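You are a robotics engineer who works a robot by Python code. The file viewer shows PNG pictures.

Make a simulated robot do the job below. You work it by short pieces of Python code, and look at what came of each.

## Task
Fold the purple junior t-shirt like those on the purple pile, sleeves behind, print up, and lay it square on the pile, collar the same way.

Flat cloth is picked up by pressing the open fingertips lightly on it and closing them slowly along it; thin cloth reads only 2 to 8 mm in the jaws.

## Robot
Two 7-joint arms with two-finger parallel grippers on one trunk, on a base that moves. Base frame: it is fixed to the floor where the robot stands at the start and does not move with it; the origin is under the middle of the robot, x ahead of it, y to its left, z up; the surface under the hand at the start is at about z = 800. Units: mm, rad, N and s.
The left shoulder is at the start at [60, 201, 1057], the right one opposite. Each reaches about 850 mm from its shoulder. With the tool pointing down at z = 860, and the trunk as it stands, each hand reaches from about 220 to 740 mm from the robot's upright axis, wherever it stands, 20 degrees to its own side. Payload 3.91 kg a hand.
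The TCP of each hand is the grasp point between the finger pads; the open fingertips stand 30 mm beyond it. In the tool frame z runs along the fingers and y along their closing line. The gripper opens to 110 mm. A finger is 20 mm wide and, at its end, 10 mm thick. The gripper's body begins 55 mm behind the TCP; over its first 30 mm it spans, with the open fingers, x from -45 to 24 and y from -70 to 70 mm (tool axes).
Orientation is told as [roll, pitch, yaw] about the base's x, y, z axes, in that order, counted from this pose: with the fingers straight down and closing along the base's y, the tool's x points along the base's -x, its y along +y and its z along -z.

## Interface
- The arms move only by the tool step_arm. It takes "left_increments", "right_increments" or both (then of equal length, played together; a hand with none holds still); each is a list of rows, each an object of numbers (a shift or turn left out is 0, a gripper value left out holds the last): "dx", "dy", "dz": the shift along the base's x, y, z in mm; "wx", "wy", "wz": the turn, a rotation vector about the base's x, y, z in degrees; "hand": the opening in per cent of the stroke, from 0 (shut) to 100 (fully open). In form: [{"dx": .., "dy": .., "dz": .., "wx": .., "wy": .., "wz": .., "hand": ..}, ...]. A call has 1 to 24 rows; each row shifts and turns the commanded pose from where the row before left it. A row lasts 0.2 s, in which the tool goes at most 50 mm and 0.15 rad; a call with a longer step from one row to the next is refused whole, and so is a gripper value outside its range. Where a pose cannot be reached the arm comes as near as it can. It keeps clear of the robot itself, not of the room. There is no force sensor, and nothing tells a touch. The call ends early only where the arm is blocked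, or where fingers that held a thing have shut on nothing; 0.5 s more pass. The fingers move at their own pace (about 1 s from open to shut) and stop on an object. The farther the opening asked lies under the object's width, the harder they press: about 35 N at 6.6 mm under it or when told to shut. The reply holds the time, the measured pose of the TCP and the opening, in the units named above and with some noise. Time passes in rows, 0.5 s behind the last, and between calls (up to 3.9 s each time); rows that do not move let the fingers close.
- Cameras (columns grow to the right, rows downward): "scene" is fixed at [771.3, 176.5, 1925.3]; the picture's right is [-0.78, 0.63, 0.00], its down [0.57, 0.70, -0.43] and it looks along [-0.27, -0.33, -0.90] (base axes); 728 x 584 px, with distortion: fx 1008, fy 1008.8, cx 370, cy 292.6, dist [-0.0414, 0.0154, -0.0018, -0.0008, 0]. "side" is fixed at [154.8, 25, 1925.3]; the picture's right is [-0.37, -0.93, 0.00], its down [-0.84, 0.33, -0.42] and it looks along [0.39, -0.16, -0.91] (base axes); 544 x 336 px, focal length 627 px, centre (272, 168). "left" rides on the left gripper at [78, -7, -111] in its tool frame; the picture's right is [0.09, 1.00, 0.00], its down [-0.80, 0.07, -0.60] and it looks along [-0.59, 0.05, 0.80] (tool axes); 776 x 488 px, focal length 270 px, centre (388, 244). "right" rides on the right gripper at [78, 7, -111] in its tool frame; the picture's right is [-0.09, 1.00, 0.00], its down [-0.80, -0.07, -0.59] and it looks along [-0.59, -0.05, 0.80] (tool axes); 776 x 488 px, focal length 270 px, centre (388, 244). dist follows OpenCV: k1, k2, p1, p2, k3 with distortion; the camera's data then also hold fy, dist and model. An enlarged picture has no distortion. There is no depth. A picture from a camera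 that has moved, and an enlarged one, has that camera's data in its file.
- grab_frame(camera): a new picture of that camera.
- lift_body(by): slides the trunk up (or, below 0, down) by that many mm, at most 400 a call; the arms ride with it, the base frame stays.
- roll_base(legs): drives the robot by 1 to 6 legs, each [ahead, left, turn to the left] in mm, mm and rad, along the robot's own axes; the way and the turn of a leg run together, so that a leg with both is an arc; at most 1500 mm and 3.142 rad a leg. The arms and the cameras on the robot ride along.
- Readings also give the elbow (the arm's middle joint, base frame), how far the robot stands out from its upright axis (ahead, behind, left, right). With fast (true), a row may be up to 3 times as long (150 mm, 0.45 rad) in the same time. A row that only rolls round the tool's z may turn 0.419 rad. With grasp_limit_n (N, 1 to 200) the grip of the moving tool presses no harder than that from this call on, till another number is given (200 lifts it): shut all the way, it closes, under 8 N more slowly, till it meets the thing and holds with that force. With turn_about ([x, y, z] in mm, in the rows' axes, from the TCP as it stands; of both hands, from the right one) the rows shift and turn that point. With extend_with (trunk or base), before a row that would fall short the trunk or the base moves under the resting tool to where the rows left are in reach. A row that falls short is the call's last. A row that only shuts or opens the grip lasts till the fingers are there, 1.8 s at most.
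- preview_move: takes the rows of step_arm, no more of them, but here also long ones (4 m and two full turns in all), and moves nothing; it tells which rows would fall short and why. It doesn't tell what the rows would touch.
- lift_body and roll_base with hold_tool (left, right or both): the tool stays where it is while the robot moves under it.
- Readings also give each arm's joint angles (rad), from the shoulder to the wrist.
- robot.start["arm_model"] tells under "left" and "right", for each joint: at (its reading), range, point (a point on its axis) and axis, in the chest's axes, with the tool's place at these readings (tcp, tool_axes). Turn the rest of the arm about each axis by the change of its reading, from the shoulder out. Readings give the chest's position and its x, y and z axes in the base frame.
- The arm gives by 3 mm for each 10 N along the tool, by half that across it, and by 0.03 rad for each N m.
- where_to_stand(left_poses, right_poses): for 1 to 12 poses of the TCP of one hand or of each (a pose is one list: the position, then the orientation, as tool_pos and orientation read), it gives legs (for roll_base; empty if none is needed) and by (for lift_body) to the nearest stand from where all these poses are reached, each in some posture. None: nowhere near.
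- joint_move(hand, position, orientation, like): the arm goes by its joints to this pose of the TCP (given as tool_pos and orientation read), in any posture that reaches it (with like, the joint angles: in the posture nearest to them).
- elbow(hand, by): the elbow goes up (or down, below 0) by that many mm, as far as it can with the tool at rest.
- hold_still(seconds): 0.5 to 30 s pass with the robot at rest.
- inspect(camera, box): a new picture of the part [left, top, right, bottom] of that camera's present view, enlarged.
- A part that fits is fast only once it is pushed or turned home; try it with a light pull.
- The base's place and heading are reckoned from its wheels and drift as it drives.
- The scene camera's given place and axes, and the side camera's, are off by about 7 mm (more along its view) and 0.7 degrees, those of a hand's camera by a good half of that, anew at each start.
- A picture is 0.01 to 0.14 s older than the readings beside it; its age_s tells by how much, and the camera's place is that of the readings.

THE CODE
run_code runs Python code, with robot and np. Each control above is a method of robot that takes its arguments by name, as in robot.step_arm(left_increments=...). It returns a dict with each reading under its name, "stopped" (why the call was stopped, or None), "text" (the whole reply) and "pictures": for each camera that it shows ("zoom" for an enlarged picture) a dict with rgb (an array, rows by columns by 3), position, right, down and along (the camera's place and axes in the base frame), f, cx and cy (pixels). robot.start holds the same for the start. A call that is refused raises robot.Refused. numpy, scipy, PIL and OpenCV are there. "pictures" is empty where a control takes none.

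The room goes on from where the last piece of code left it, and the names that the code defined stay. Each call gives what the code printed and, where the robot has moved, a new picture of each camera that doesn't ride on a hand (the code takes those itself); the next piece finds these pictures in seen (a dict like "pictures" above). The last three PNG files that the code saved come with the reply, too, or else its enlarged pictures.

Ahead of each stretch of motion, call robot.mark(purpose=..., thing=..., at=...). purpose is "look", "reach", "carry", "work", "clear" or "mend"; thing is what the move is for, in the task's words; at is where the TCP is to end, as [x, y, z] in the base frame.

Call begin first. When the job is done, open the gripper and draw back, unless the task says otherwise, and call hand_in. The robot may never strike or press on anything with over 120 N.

Request:
begin()

```text
The code runs in /workdir/runs/start0.
clock: 0.0
left_tool_pos: [440.9, 65.4, 1113.7]
left_orientation: [0.0, 0.002, 0.0]
left_opening: 110.0
left_joint angles: [-0.562, 0.44, -0.059, 1.478, -0.283, 1.405, 0.579]
left_elbow: [182.0, 234.0, 1371.0]
right_tool_pos: [365.3, -255.1, 1068.8]
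right_orientation: [0.0, 0.002, 0.002]
right_opening: 110.0
right_joint angles: [-0.185, 0.044, -0.108, 1.904, -0.365, 1.243, 0.204]
right_elbow: [75.0, -315.0, 1375.0]
trunk travel left (down, up): [-501.0, 89.0]
robot x, y, heading: [-1.3, 2.0, 0.0]
stands out: [490.0, 290.0, 300.0, 380.0]
chest position: [1.5, -0.5, 1056.8]
chest axes: [[1.0, 0.0, -0.0014], [0.0, 1.0, 0.0005], [0.0014, -0.0005, 1.0]]
at 0 s; pictures: scene, side
```

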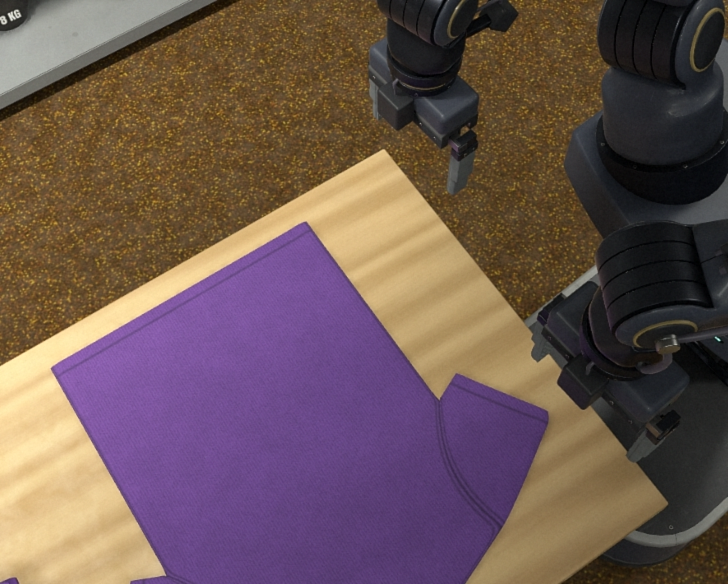

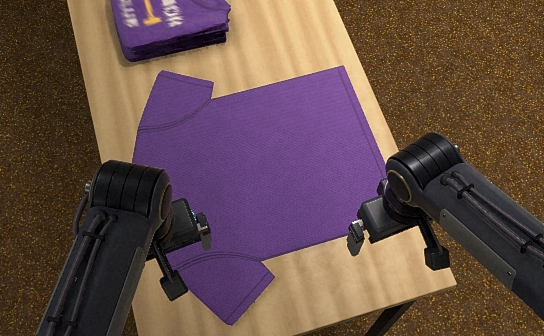

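```python
import numpy as np, cv2, json
from PIL import Image
print(robot.start.keys())
for k,v in robot.start.items():
    if k not in('pictures','text'): print(k, v)
P={}
for c in ['scene','side','left','right']:
    r=robot.grab_frame(camera=c)
    p=r['pictures'][c]; P[c]=p
    print(c,{k:v for k,v in p.items() if k!='rgb'})
Image.fromarray(P['left']['rgb']).save('l.png')
Image.fromarray(P['right']['rgb']).save('r.png')
Image.fromarray(P['side']['rgb']).resize((1632,1008),Image.LANCZOS).save('s.png')
```

```text
dict_keys(['stopped', 'text', 'clock', 'left_tool_pos', 'left_orientation', 'left_opening', 'left_joint angles', 'left_elbow', 'right_tool_pos', 'right_orientation', 'right_opening', 'right_joint angles', 'right_elbow', 'trunk travel left (down, up)', 'robot x, y, heading', 'stands out', 'chest position', 'chest axes', 'pictures', 'arm_model'])
stopped None
clock 0.0
left_tool_pos [440.9, 65.4, 1113.7]
left_orientation [0.0, 0.002, 0.0]
left_opening 110.0
left_joint angles [-0.562, 0.44, -0.059, 1.478, -0.283, 1.405, 0.579]
left_elbow [182.0, 234.0, 1371.0]
right_tool_pos [365.3, -255.1, 1068.8]
right_orientation [0.0, 0.002, 0.002]
right_opening 110.0
right_joint angles [-0.185, 0.044, -0.108, 1.904, -0.365, 1.243, 0.204]
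right_elbow [75.0, -315.0, 1375.0]
trunk travel left (down, up) [-501.0, 89.0]
robot x, y, heading [-1.3, 2.0, 0.0]
stands out [490.0, 290.0, 300.0, 380.0]
chest position [1.5, -0.5, 1056.8]
chest axes [[1.0, 0.0, -0.0014], [0.0, 1.0, 0.0005], [0.0014, -0.0005, 1.0]]
arm_model {'left': {'at': [-0.56235, 0.43895, -0.05917, 1.47864, -0.28344, 1.40551, 0.57927], 'range': [[-2.25147, 2.25147], [-1.46608, 2.05949], [-2.56563, 2.56563], [0.03491, 2.6529], [-2.86234, 2.86234], [-2.00713, 2.00713], [-3.00197, 3.00197]], 'point': [[58.7, 146.6, -150.9], [58.5, 201.9, 0.2], [94.8, 211.8, 94.4], [179.6, 235.0, 314.0], [262.0, 181.1, 297.8], [437.3, 66.6, 263.3], [437.4, 66.6, 193.3]], 'axis': [[-0.0014, 0.3433, 0.9392], [0.5336, 0.7946, -0.2897], [-0.3583, -0.0979, -0.9285], [0.4873, 0.8287, -0.2754], [-0.826, 0.5398, 0.1626], [0.5471, 0.8371, 0.0006], [-0.002, 0.0006, 1.0]], 'slides': [False, False, False, False, False, False, False], 'tcp': [437.7, 66.5, 58.3], 'tool_axes': [[-1.0, -0.0004, -0.002], [-0.0004, 1.0, -0.0006], [0.002, -0.0006, -1.0]]}, 'right': {'at': [-0.18535, 0.04398, -0.10769, 1.90485, -0.36477, 1.24267, 0.20403], 'range': [[-2.25147, 2.25147], [-1.46608, 2.05949], [-2.56563, 2.56563], [0.03491, 2.6529], [-2.86234, 2.86234], [-2.00713, 2.00713], [-3.00197, 3.00197]], 'point': [[58.7, -145.8, -150.8], [58.5, -200.9, 0.4], [62.7, -234.8, 95.9], [72.6, -314.0, 318.6], [165.2, -294.8, 286.6], [361.9, -253.9, 218.5], [362.0, -254.0, 148.5]], 'axis': [[0.0014, 0.3425, -0.9395], [-0.1848, 0.9234, 0.3363], [0.0418, -0.3345, 0.9415], [-0.0782, 0.9383, 0.3369], [0.9273, 0.1925, -0.321], [-0.2036, 0.979, -0.0011], [0.0015, -0.0008, -1.0]], 'slides': [False, False, False, False, False, False, False], 'tcp': [362.2, -254.1, 13.5], 'tool_axes': [[-1.0, -0.001, -0.0015], [-0.001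, 1.0, -0.0008], [0.0015, -0.0008, -1.0]]}}
scene {'position': array([ 771.3,  176.5, 1925.3]), 'right': array([-0.7755,  0.6314,  0.    ]), 'down': array([ 0.5697,  0.6998, -0.431 ]), 'along': array([-0.2721, -0.3343, -0.9023]), 'f': 1008.0, 'cx': 370.0, 'cy': 292.6, 'fy': 1008.8, 'dist': array([-0.0414,  0.0154, -0.0018, -0.0008,  0.    ]), 'model': 'radial', 'age_s': 0.045}
side {'position': array([ 154.8,   25. , 1925.3]), 'right': array([-0.3686, -0.9296,  0.    ]), 'down': array([-0.8416,  0.3337, -0.4246]), 'along': array([ 0.3947, -0.1565, -0.9054]), 'f': 627.0, 'cx': 272.0, 'cy': 168.0, 'age_s': 0.049}
left {'position': array([ 362.3,   59.3, 1225.7]), 'right': array([-0.0881,  0.9961, -0.0013]), 'down': array([0.802 , 0.0717, 0.5931]), 'along': array([ 0.5909,  0.0511, -0.8051]), 'f': 270.1, 'cx': 388.0, 'cy': 244.0, 'age_s': 0.024}
right {'position': array([ 287.3, -247.8, 1181. ]), 'right': array([ 0.0873,  0.9962, -0.002 ]), 'down': array([ 0.8023, -0.0692,  0.593 ]), 'along': array([ 0.5906, -0.0534, -0.8052]), 'f': 270.1, 'cx': 388.0, 'cy': 244.0, 'age_s': 0.03}
at 0 s; pictures: l.png, r.png, s.png
```

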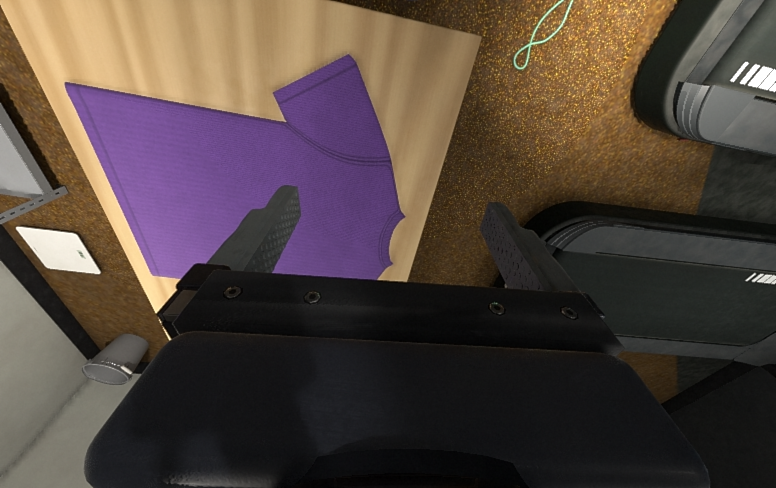

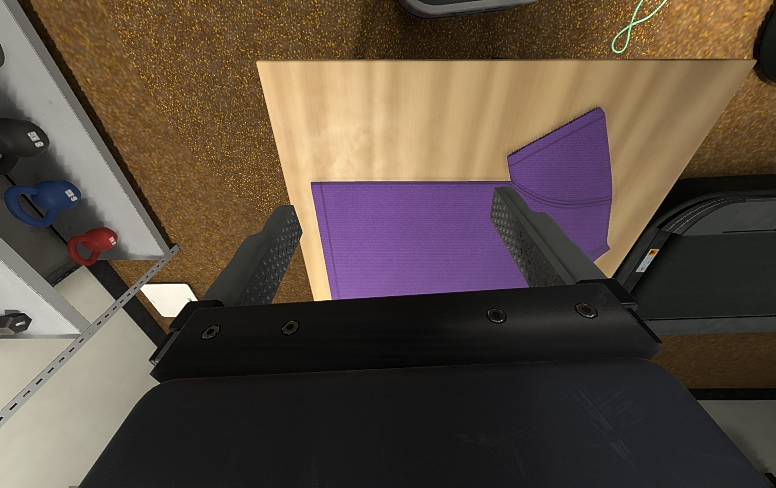

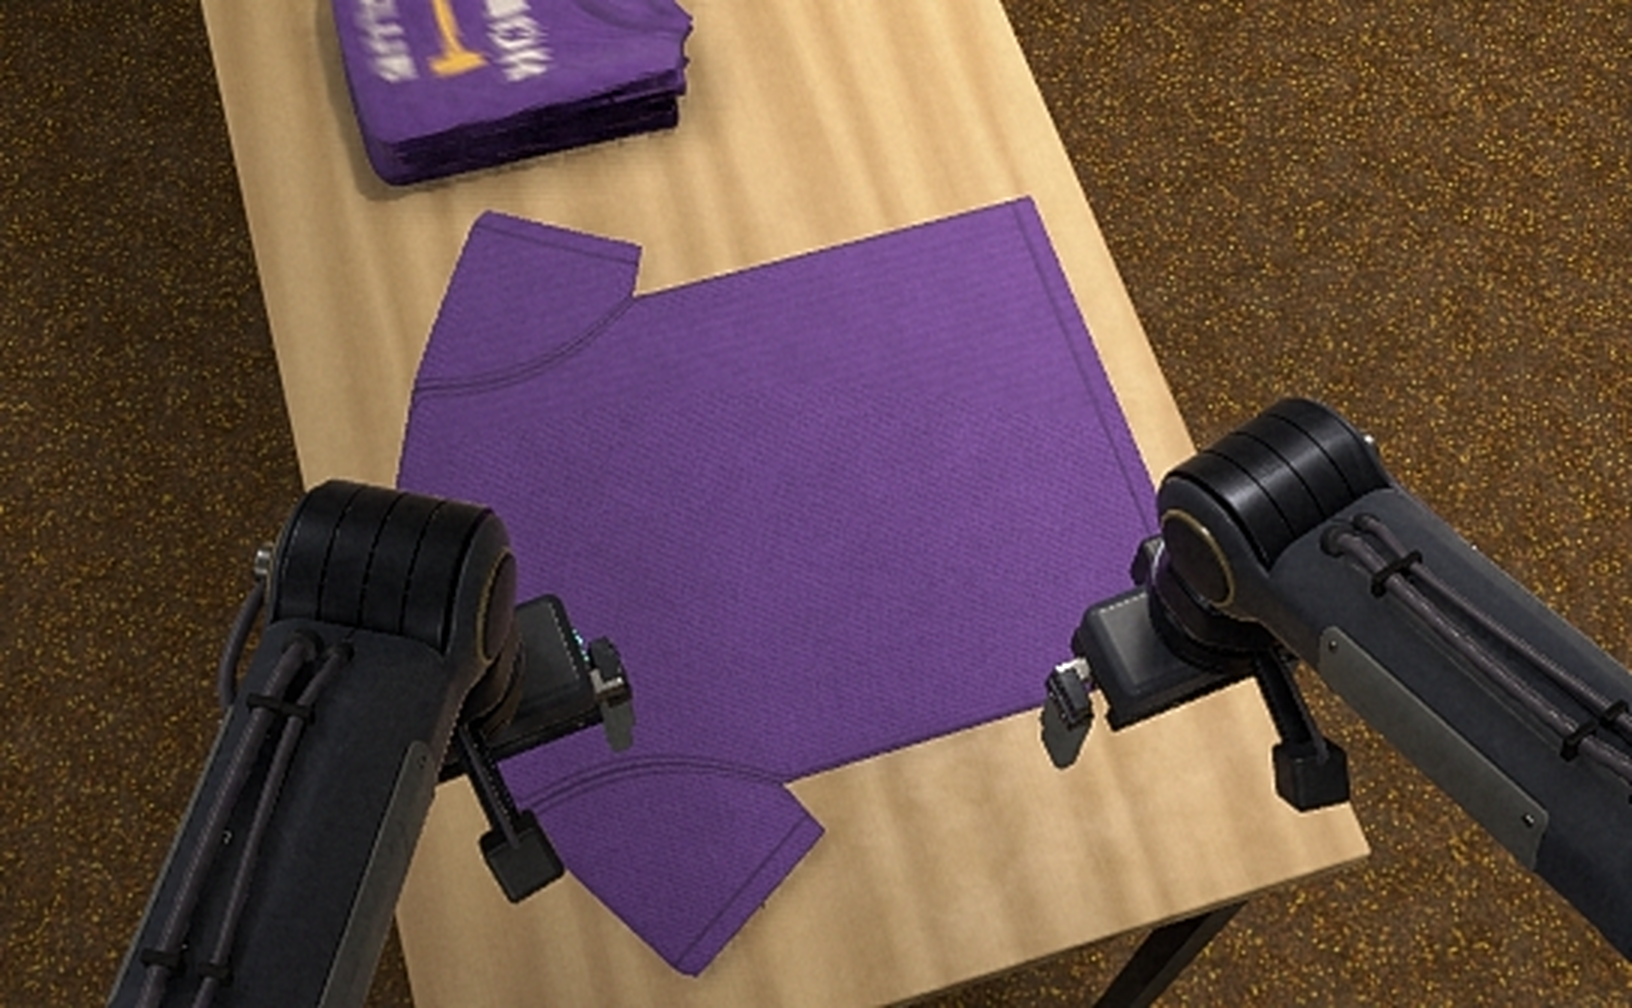

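```python
def proj(p,X):
    X=np.asarray(X,float); d=X-p['position']
    x=d@p['right']; y=d@p['down']; z=d@p['along']
    u=x/z; v=y/z
    if 'dist' in p and p['dist'] is not None:
        k1,k2,p1,p2,k3=p['dist']; r2=u*u+v*v
        rad=1+k1*r2+k2*r2*r2+k3*r2**3
        u,v=u*rad+2*p1*u*v+p2*(r2+2*u*u), v*rad+p1*(r2+2*v*v)+2*p2*u*v
    return np.stack([p['cx']+p['f']*u, p['cy']+p.get('fy',p['f'])*v],-1), z
def ray(p,uv):
    u=(uv[0]-p['cx'])/p['f']; v=(uv[1]-p['cy'])/p.get('fy',p['f'])
    if 'dist' in p and p['dist'] is not None:
        q=cv2.undistortPoints(np.array([[[u,v]]],float),np.eye(3),np.array(p['dist'],float))[0,0]; u,v=q
    d=p['along']+u*p['right']+v*p['down']; return d/np.linalg.norm(d)
def back(p,uv,z=800):
    d=ray(p,uv); return p['position']+d*(z-p['position'][2])/d[2]
def tri(obs):
    A=np.zeros((3,3));b=np.zeros(3)
    for p,uv in obs:
        d=ray(p,uv);M=np.eye(3)-np.outer(d,d);A+=M;b+=M@p['position']
    X=np.linalg.solve(A,b)
    res=[np.linalg.norm(np.cross(X-p['position'],ray(p,uv))) for p,uv in obs]
    return X,np.round(res,1)
def ortho(p,z=800,xr=(200,1300),yr=(-450,450),s=1.0,grid=100):
    xs=np.arange(xr[1],xr[0],-1/s); ys=np.arange(yr[1],yr[0],-1/s)
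    X,Y=np.meshgrid(xs,ys,indexing='ij')
    uv,zz=proj(p,np.stack([X,Y,np.full_like(X,z)],-1))
    uv[zz<=0]=-10
    im=cv2.remap(np.ascontiguousarray(p['rgb']),uv[...,0].astype('f4'),uv[...,1].astype('f4'),cv2.INTER_CUBIC)
    if grid:
        ov=im.copy()
        for x in range(int(np.ceil(xr[0]/grid))*grid,xr[1]+1,grid):
            r=int(round((xr[1]-x)*s)); cv2.line(ov,(0,r),(im.shape[1],r),(0,255,255),1); cv2.putText(im,str(x),(2,r-2),0,0.45,(255,255,255),1);cv2.putText(ov,str(x),(2,r-2),0,0.45,(255,255,255),1)
        for y in range(int(np.ceil(yr[0]/grid))*grid,yr[1]+1,grid):
            c=int(round((yr[1]-y)*s)); cv2.line(ov,(c,0),(c,im.shape[0]),(0,255,255),1); cv2.putText(im,str(y),(c+2,12),0,0.45,(255,255,255),1);cv2.putText(ov,str(y),(c+2,12),0,0.45,(255,255,255),1)
        im=cv2.addWeighted(im,0.7,ov,0.3,0)
    return im
def save(im,n): Image.fromarray(im).save(n)
save(ortho(P['side']),'o1.png')
save(ortho(P['scene']),'o2.png')
save(np.hstack([ortho(P['left'],xr=(200,1100)),ortho(P['right'],xr=(200,1100))]),'o3.png')
```

```text
at 0 s; pictures: o1.png, o2.png, o3.png
```

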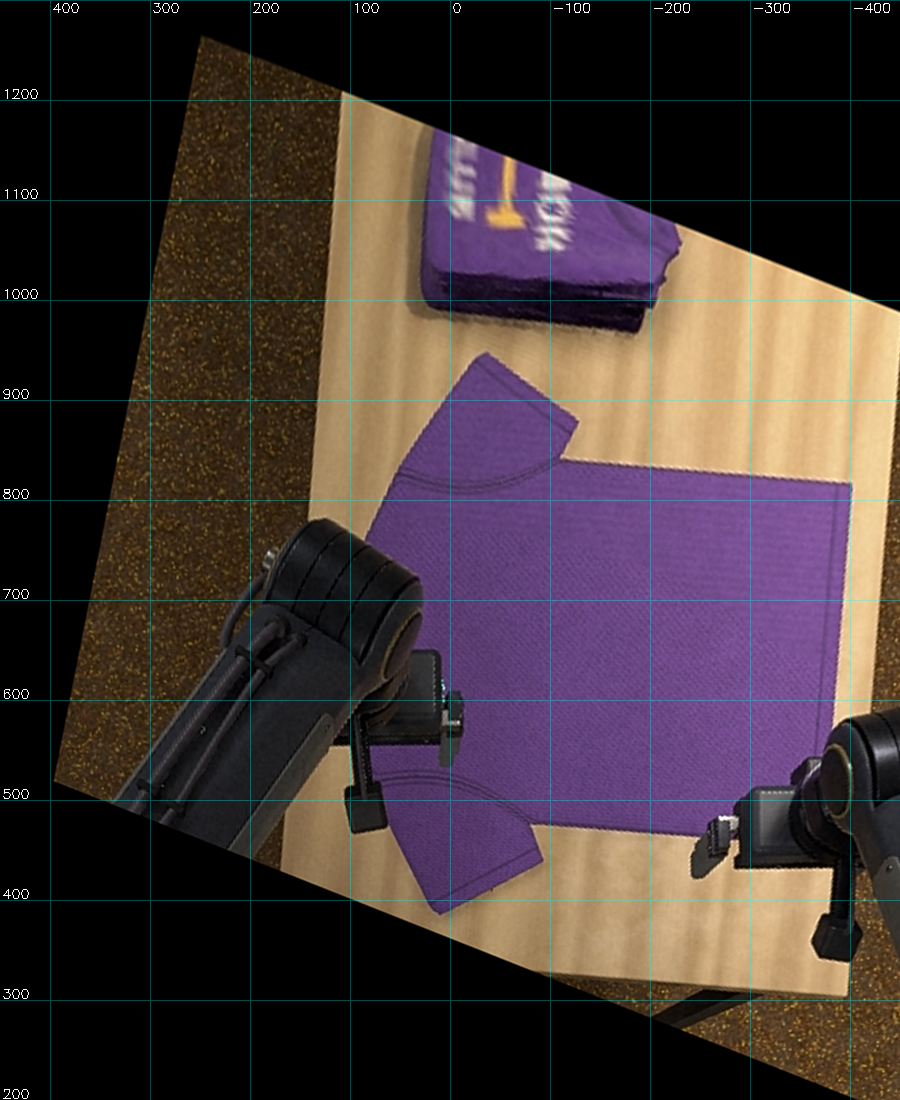

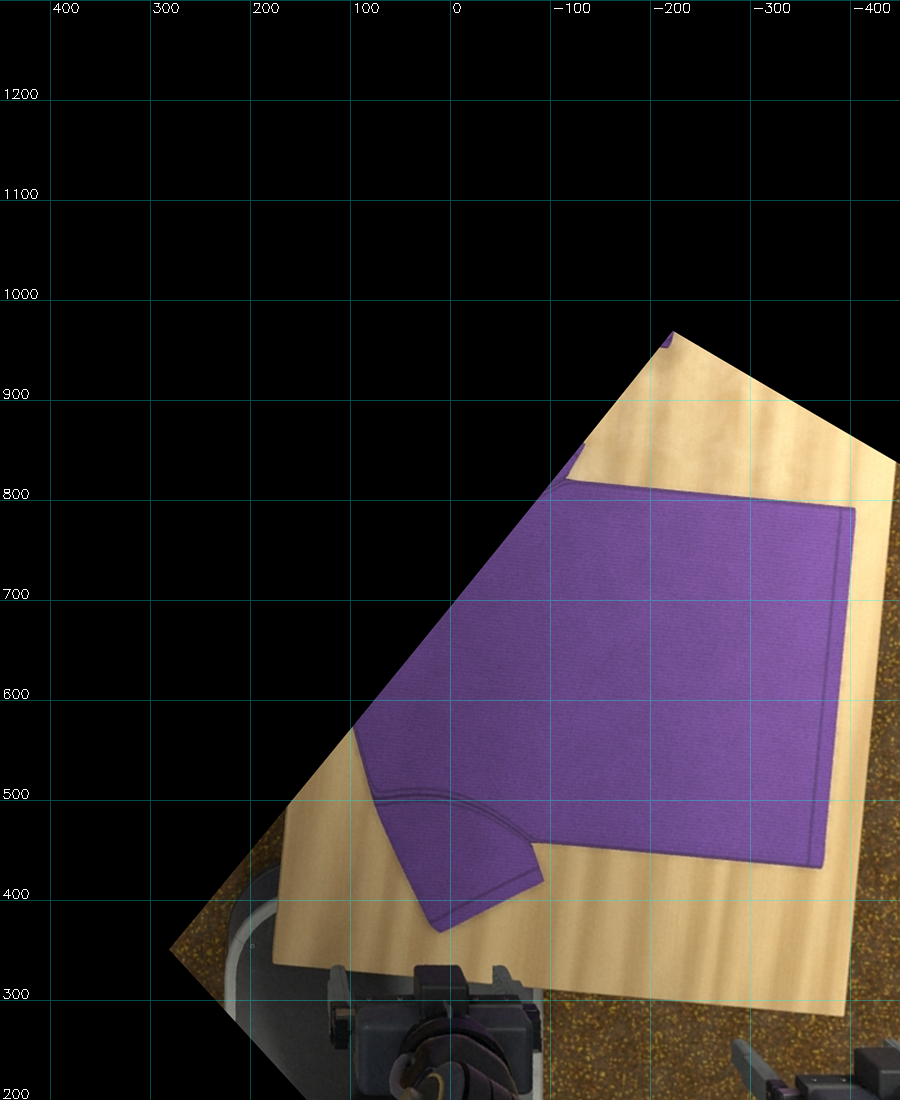

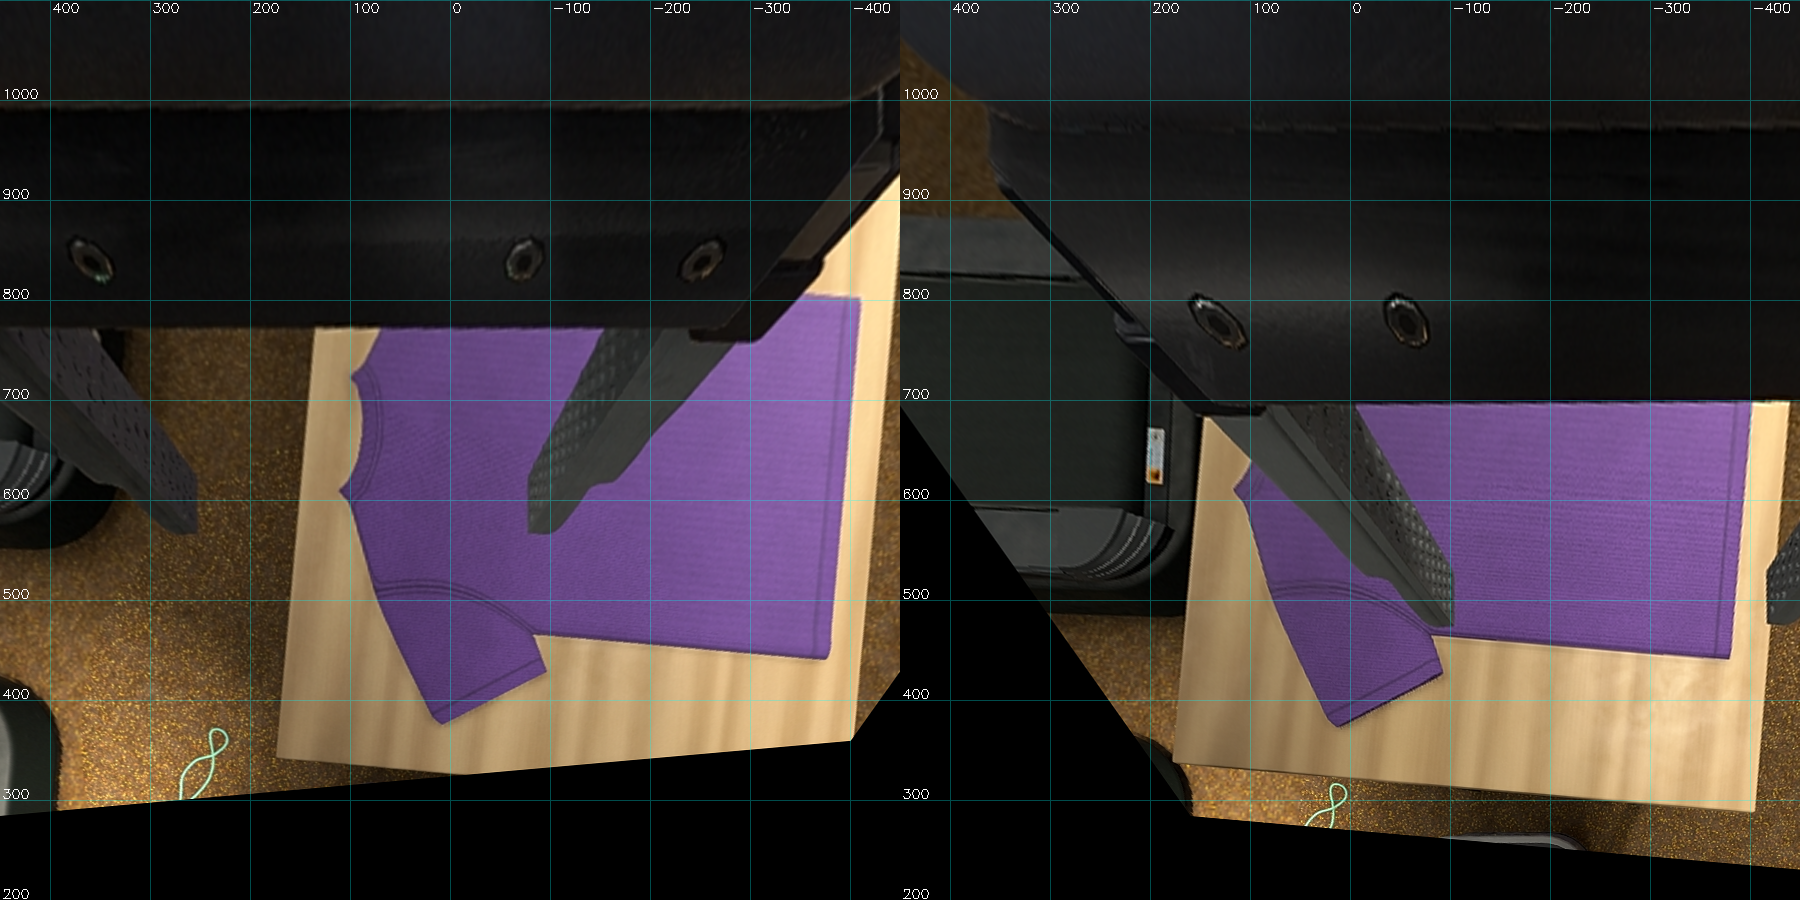

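```python
r=robot.inspect(camera='side',box=[95,0,245,80]); Z1=r['pictures']['zoom']; print({k:v for k,v in Z1.items() if k!='rgb'},Z1['rgb'].shape)
save(Z1['rgb'],'z1.png')
r=robot.inspect(camera='scene',box=[0,484,200,584]); Z2=r['pictures']['zoom']
save(Z2['rgb'],'z2.png')
r=robot.inspect(camera='side',box=[160,0,245,65]); Z3=r['pictures']['zoom']
save(Z3['rgb'],'z3.png')
```

```text
{'position': array([ 154.8,   25. , 1925.3]), 'right': array([-0.3686, -0.9296,  0.    ]), 'down': array([-0.8416,  0.3337, -0.4246]), 'along': array([ 0.3947, -0.1565, -0.9054]), 'f': 2273.9, 'cx': 641.9, 'cy': 609.3, 'age_s': 0.049} (336, 544, 3)
at 0 s; pictures: z1.png, z2.png, z3.png
```

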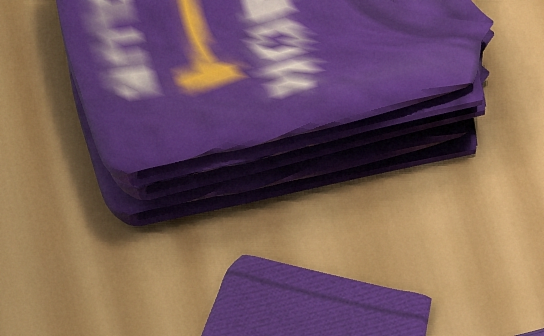

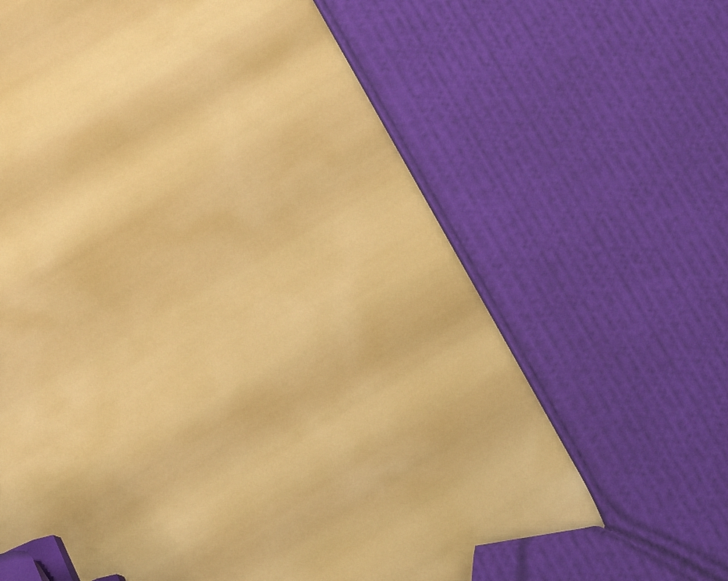

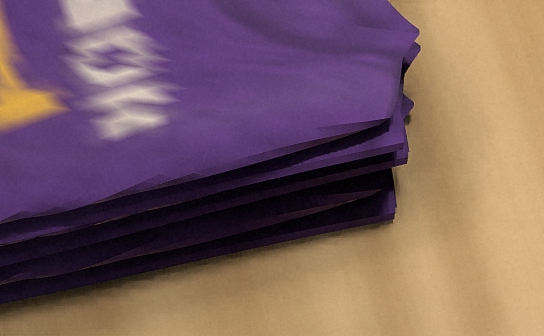

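```python
kw=dict(z=0,xr=(-700,1900),yr=(-1900,1300),s=0.3,grid=200)
a=ortho(P['scene'],**kw); b=ortho(P['side'],**kw); c=ortho(P['left'],**kw); d=ortho(P['right'],**kw)
save(np.hstack([a,b]),'o1.png'); save(np.hstack([c,d]),'o2.png')
save(np.array(Image.fromarray(P['scene']['rgb']).resize((1456,1168),Image.LANCZOS)),'o3.png')
```

```text
at 0 s; pictures: o1.png, o2.png, o3.png
```

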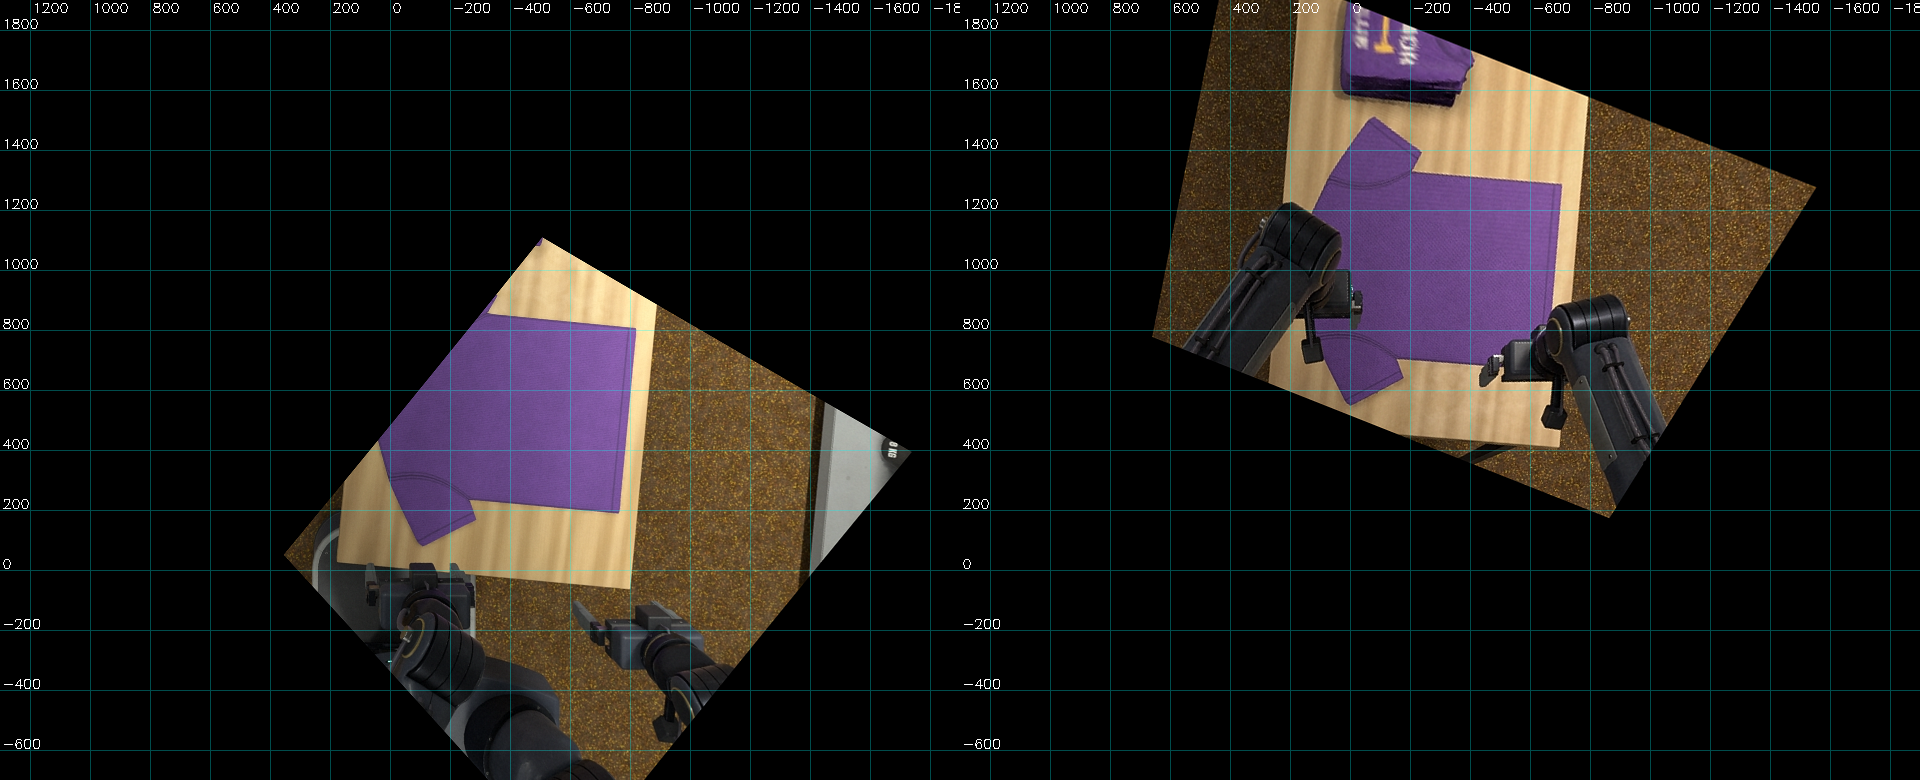

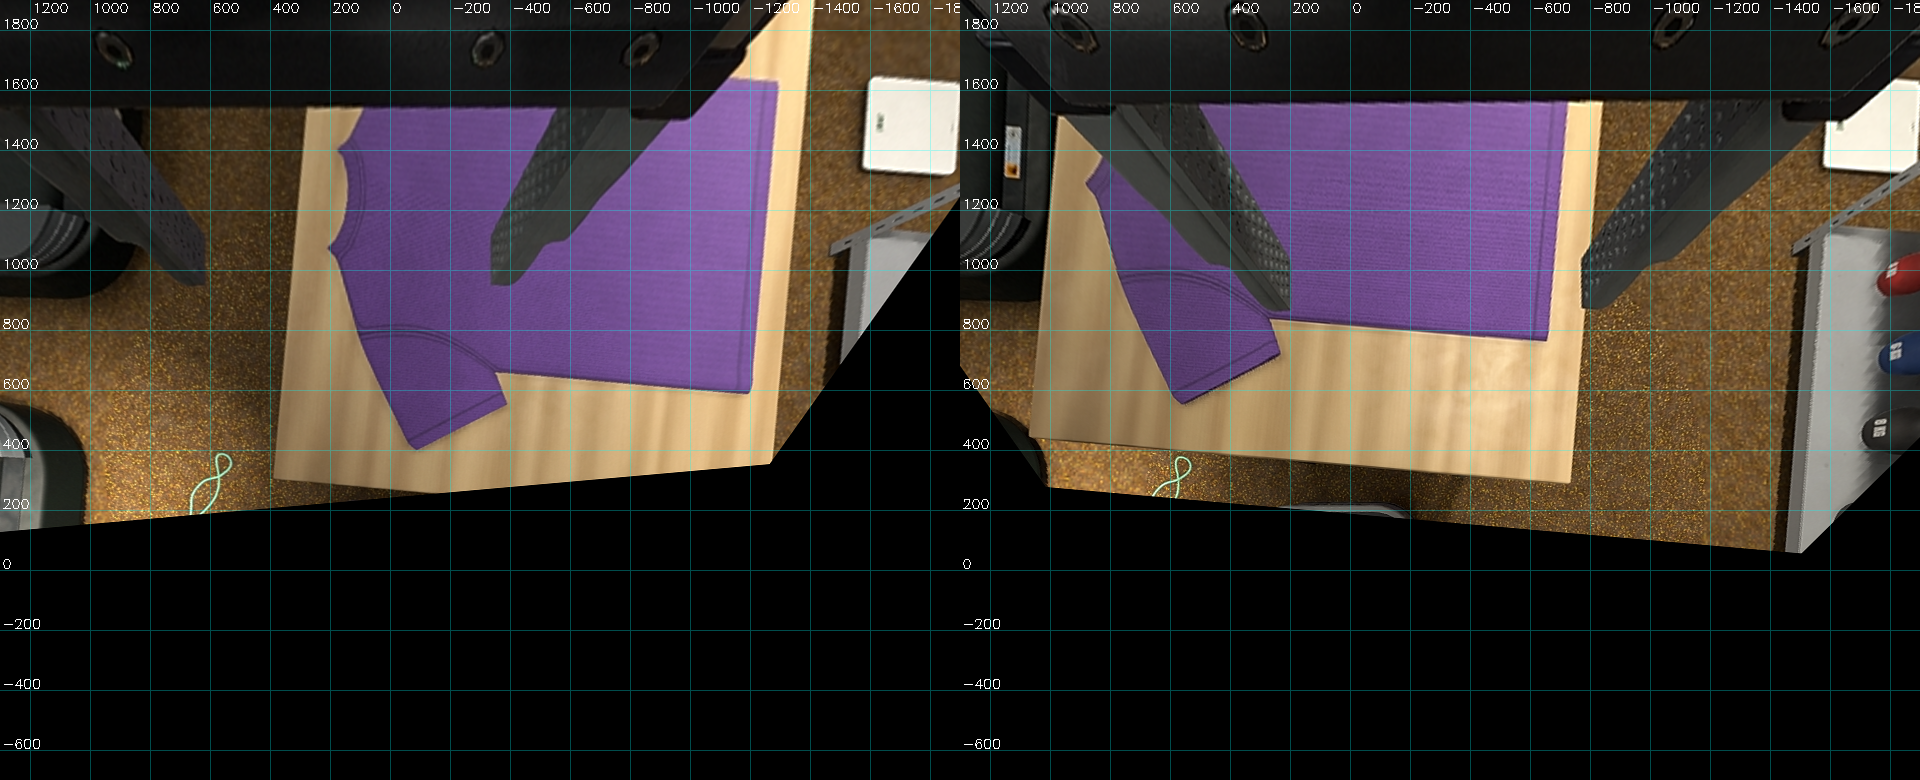

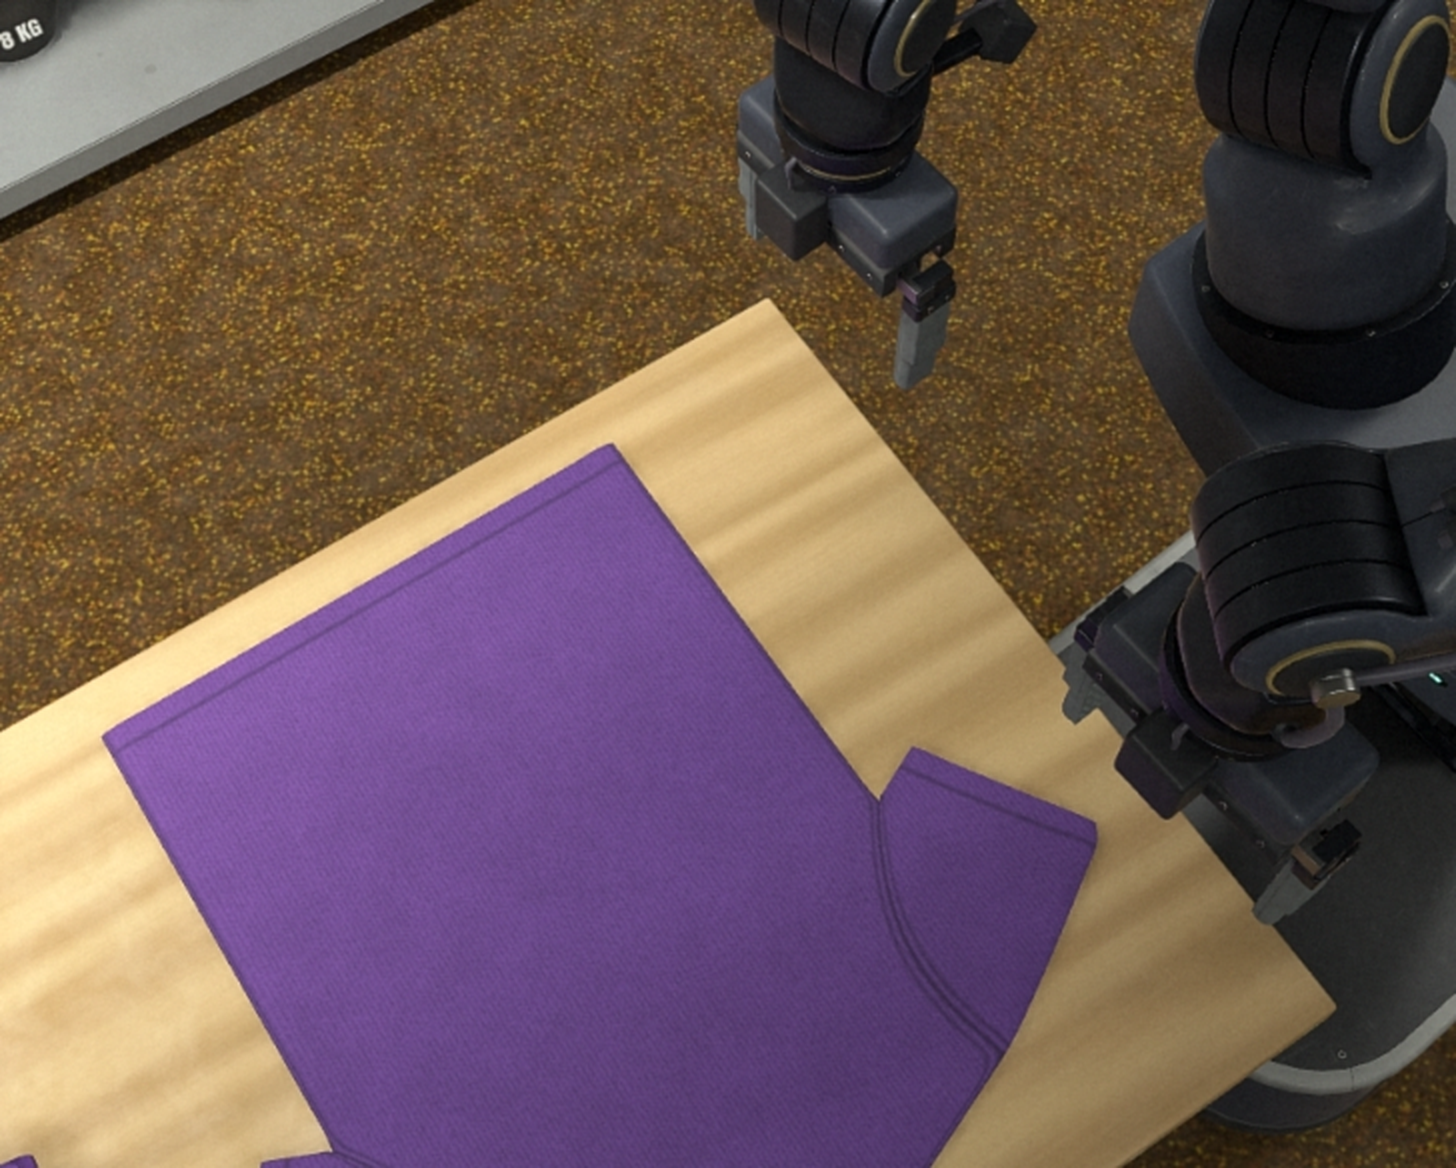

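```python
def purple(im):
    im=im.astype(float); r,g,b=im[...,0],im[...,1],im[...,2]
    return (b-g)/(r+g+b+30)
def edge_line(p,A,B,z=800,w=14,mode='shirt',n=25,t0=.12,t1=.88):
    A=np.array(A,float);B=np.array(B,float);d=(B-A)/np.linalg.norm(B-A);nn=np.array([-d[1],d[0]])
    im=p['rgb'].astype('f4')
    sig=(im[...,0]+im[...,1])/2-im[...,2]
    pts=[]
    ss=np.arange(-w,w+.01,.25)
    for t in np.linspace(t0,t1,n):
        c=A+(B-A)*t; Q=c+ss[:,None]*nn
        uv,_=proj(p,np.c_[Q,np.full(len(Q),z)])
        v=cv2.remap(im[...,1] if mode=='table' else im[...,1],uv[None,:,0].astype('f4'),uv[None,:,1].astype('f4'),cv2.INTER_LINEAR)[0]
        a,b=v[:12].mean(),v[-12:].mean()
        if abs(a-b)<35: continue
        m=(a+b)/2; s=np.sign(v-m); idx=np.where(s[:-1]!=s[1:])[0]
        if len(idx)==0: continue
        g=np.abs(np.gradient(v)); i=idx[np.argmax(g[idx])]
        pts.append(c+nn*(ss[i]+.25*(m-v[i])/(v[i+1]-v[i])))
    pts=np.array(pts)
    for _ in range(3):
        c=np.median(pts,0); u,s,vt=np.linalg.svd(pts-pts.mean(0)); e=(pts-pts.mean(0))@vt[1]
        k=np.abs(e-np.median(e))<max(0.7,2*np.std(e)); pts=pts[k]
    c=pts.mean(0); u,s,vt=np.linalg.svd(pts-c)
    return c,vt[0]
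def inter(l1,l2):
    t=np.linalg.solve(np.c_[l1[1],-l2[1]],l2[0]-l1[0]); return l1[0]+t[0]*l1[1]
def O(cam): return {'scene':np.array([-9,3]),'side':np.array([11,2]),'left':np.array([0,0]),'right':np.array([-1,1])}[cam]
G=dict(hn=(441,-378),hf=(802,-409),an=(466,-85),af=(829,-113),sn1=(428,-96),sn2=(375,9),shn=(503,75),sf1=(868,-130),sf2=(937,-37),shf=(815,50),t1=(341,174),t2=(290,-403),t1b=(760,137),t2b=(780,-440))
G={k:np.array(v,float) for k,v in G.items()}
def L(cam,a,b,**k): return edge_line(P[cam],G[a]+O(cam),G[b]+O(cam),**k)
C={}
for cam in P:
    C[cam]={}
    def T(name,f):
        try: C[cam][name]=f()
        except Exception as e: pass
    ns=dict(t1=.6) if cam=='right' else {}
    if cam!='side': T('hn',lambda:inter(L(cam,'hn','an',t0=.05,t1=.7),L(cam,'hn','hf',t0=.05,t1=.6)))
    if cam in('side','scene'): T('hf',lambda:inter(L(cam,'hf','af',t0=.05),L(cam,'hf','hn',t0=.05,t1=.55)))
    T('sn1',lambda:inter(L(cam,'sn1','sn2'),L(cam,'sn1','an',w=8,t0=.15,t1=.7)))
    T('sn2',lambda:inter(L(cam,'sn1','sn2'),L(cam,'sn2','shn',t0=.1,t1=.5)))
    T('an',lambda:inter(L(cam,'an','hn',t0=.08,t1=.5),L(cam,'sn1','an',w=8,t0=.15,t1=.7)))
    if cam in('side',):
        T('sf1',lambda:inter(L(cam,'sf1','sf2'),L(cam,'sf1','af',w=8,t0=.15,t1=.7)))
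        T('sf2',lambda:inter(L(cam,'sf1','sf2'),L(cam,'sf2','shf',t0=.1,t1=.5)))
        T('af',lambda:inter(L(cam,'af','hf',t0=.08,t1=.5),L(cam,'sf1','af',w=8,t0=.15,t1=.7)))
    print(cam,{k:np.round(v,1).tolist() for k,v in C[cam].items()})
for k in ['hn','hf','sn1','sn2','an']:
    obs=[(P[c],proj(P[c],np.r_[C[c][k],800])[0]) for c in C if k in C[c]]
    print(k,tri(obs))
    obs=[(P[c],proj(P[c],np.r_[C[c][k],800])[0]) for c in ('left','right') if k in C[c]]
    if len(obs)>1: print('   hands',tri(obs))
save(ortho(P['left'],xr=(340,800),yr=(-150,200),s=2.5,grid=50),'o1.png')
save(ortho(Z1,z=850,xr=(880,1200),yr=(-260,80),s=3,grid=50),'o2.png')
save(ortho(Z1,z=800,xr=(880,1200),yr=(-260,80),s=3,grid=50),'o3.png')
```

```text
scene {'hn': [431.1, -372.3], 'hf': [792.8, -406.2], 'sn1': [419.5, -94.0], 'sn2': [363.7, 16.0], 'an': [458.2, -81.0]}
side {'hf': [817.1, -402.3], 'sn1': [438.5, -93.8], 'sn2': [381.9, 15.1], 'an': [476.5, -79.6], 'sf1': [878.7, -129.0], 'sf2': [952.0, -31.2], 'af': [841.3, -109.0]}
left {'hn': [439.7, -378.0], 'sn1': [428.8, -96.7], 'sn2': [372.4, 13.3], 'an': [466.2, -82.7]}
right {'hn': [440.1, -379.6], 'sn1': [425.7, -94.2], 'sn2': [368.5, 16.8], 'an': [465.0, -81.5]}
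hn (array([ 436.00067023, -371.86797288,  808.15354735]), array([4.1, 2.8, 4.7]))
   hands (array([ 440.37494836, -379.98843999,  798.38454452]), array([0.4, 0.4]))
hf (array([ 792.22419586, -385.74817723,  841.49831869]), array([0.8, 0.8]))
sn1 (array([427.21380832, -93.58875158, 809.5552676 ]), array([4.9, 8.6, 0.4, 5.9]))
   hands (array([426.74175789, -95.31949339, 802.09159114]), array([1.8, 1.8]))
sn2 (array([371.62487584,  14.79898702, 809.48495004]), array([5. , 8.2, 0.8, 5.9]))
   hands (array([370.10220795,  14.17248035, 803.21380388]), array([2.3, 2.3]))
an (array([465.25905348, -80.40700606, 808.13110621]), array([4.8, 8.7, 1.1, 5.2]))
   hands (array([465.18608829, -82.10036152, 801.12933684]), array([0.7, 0.7]))
at 0 s; pictures: o1.png, o2.png, o3.png
```

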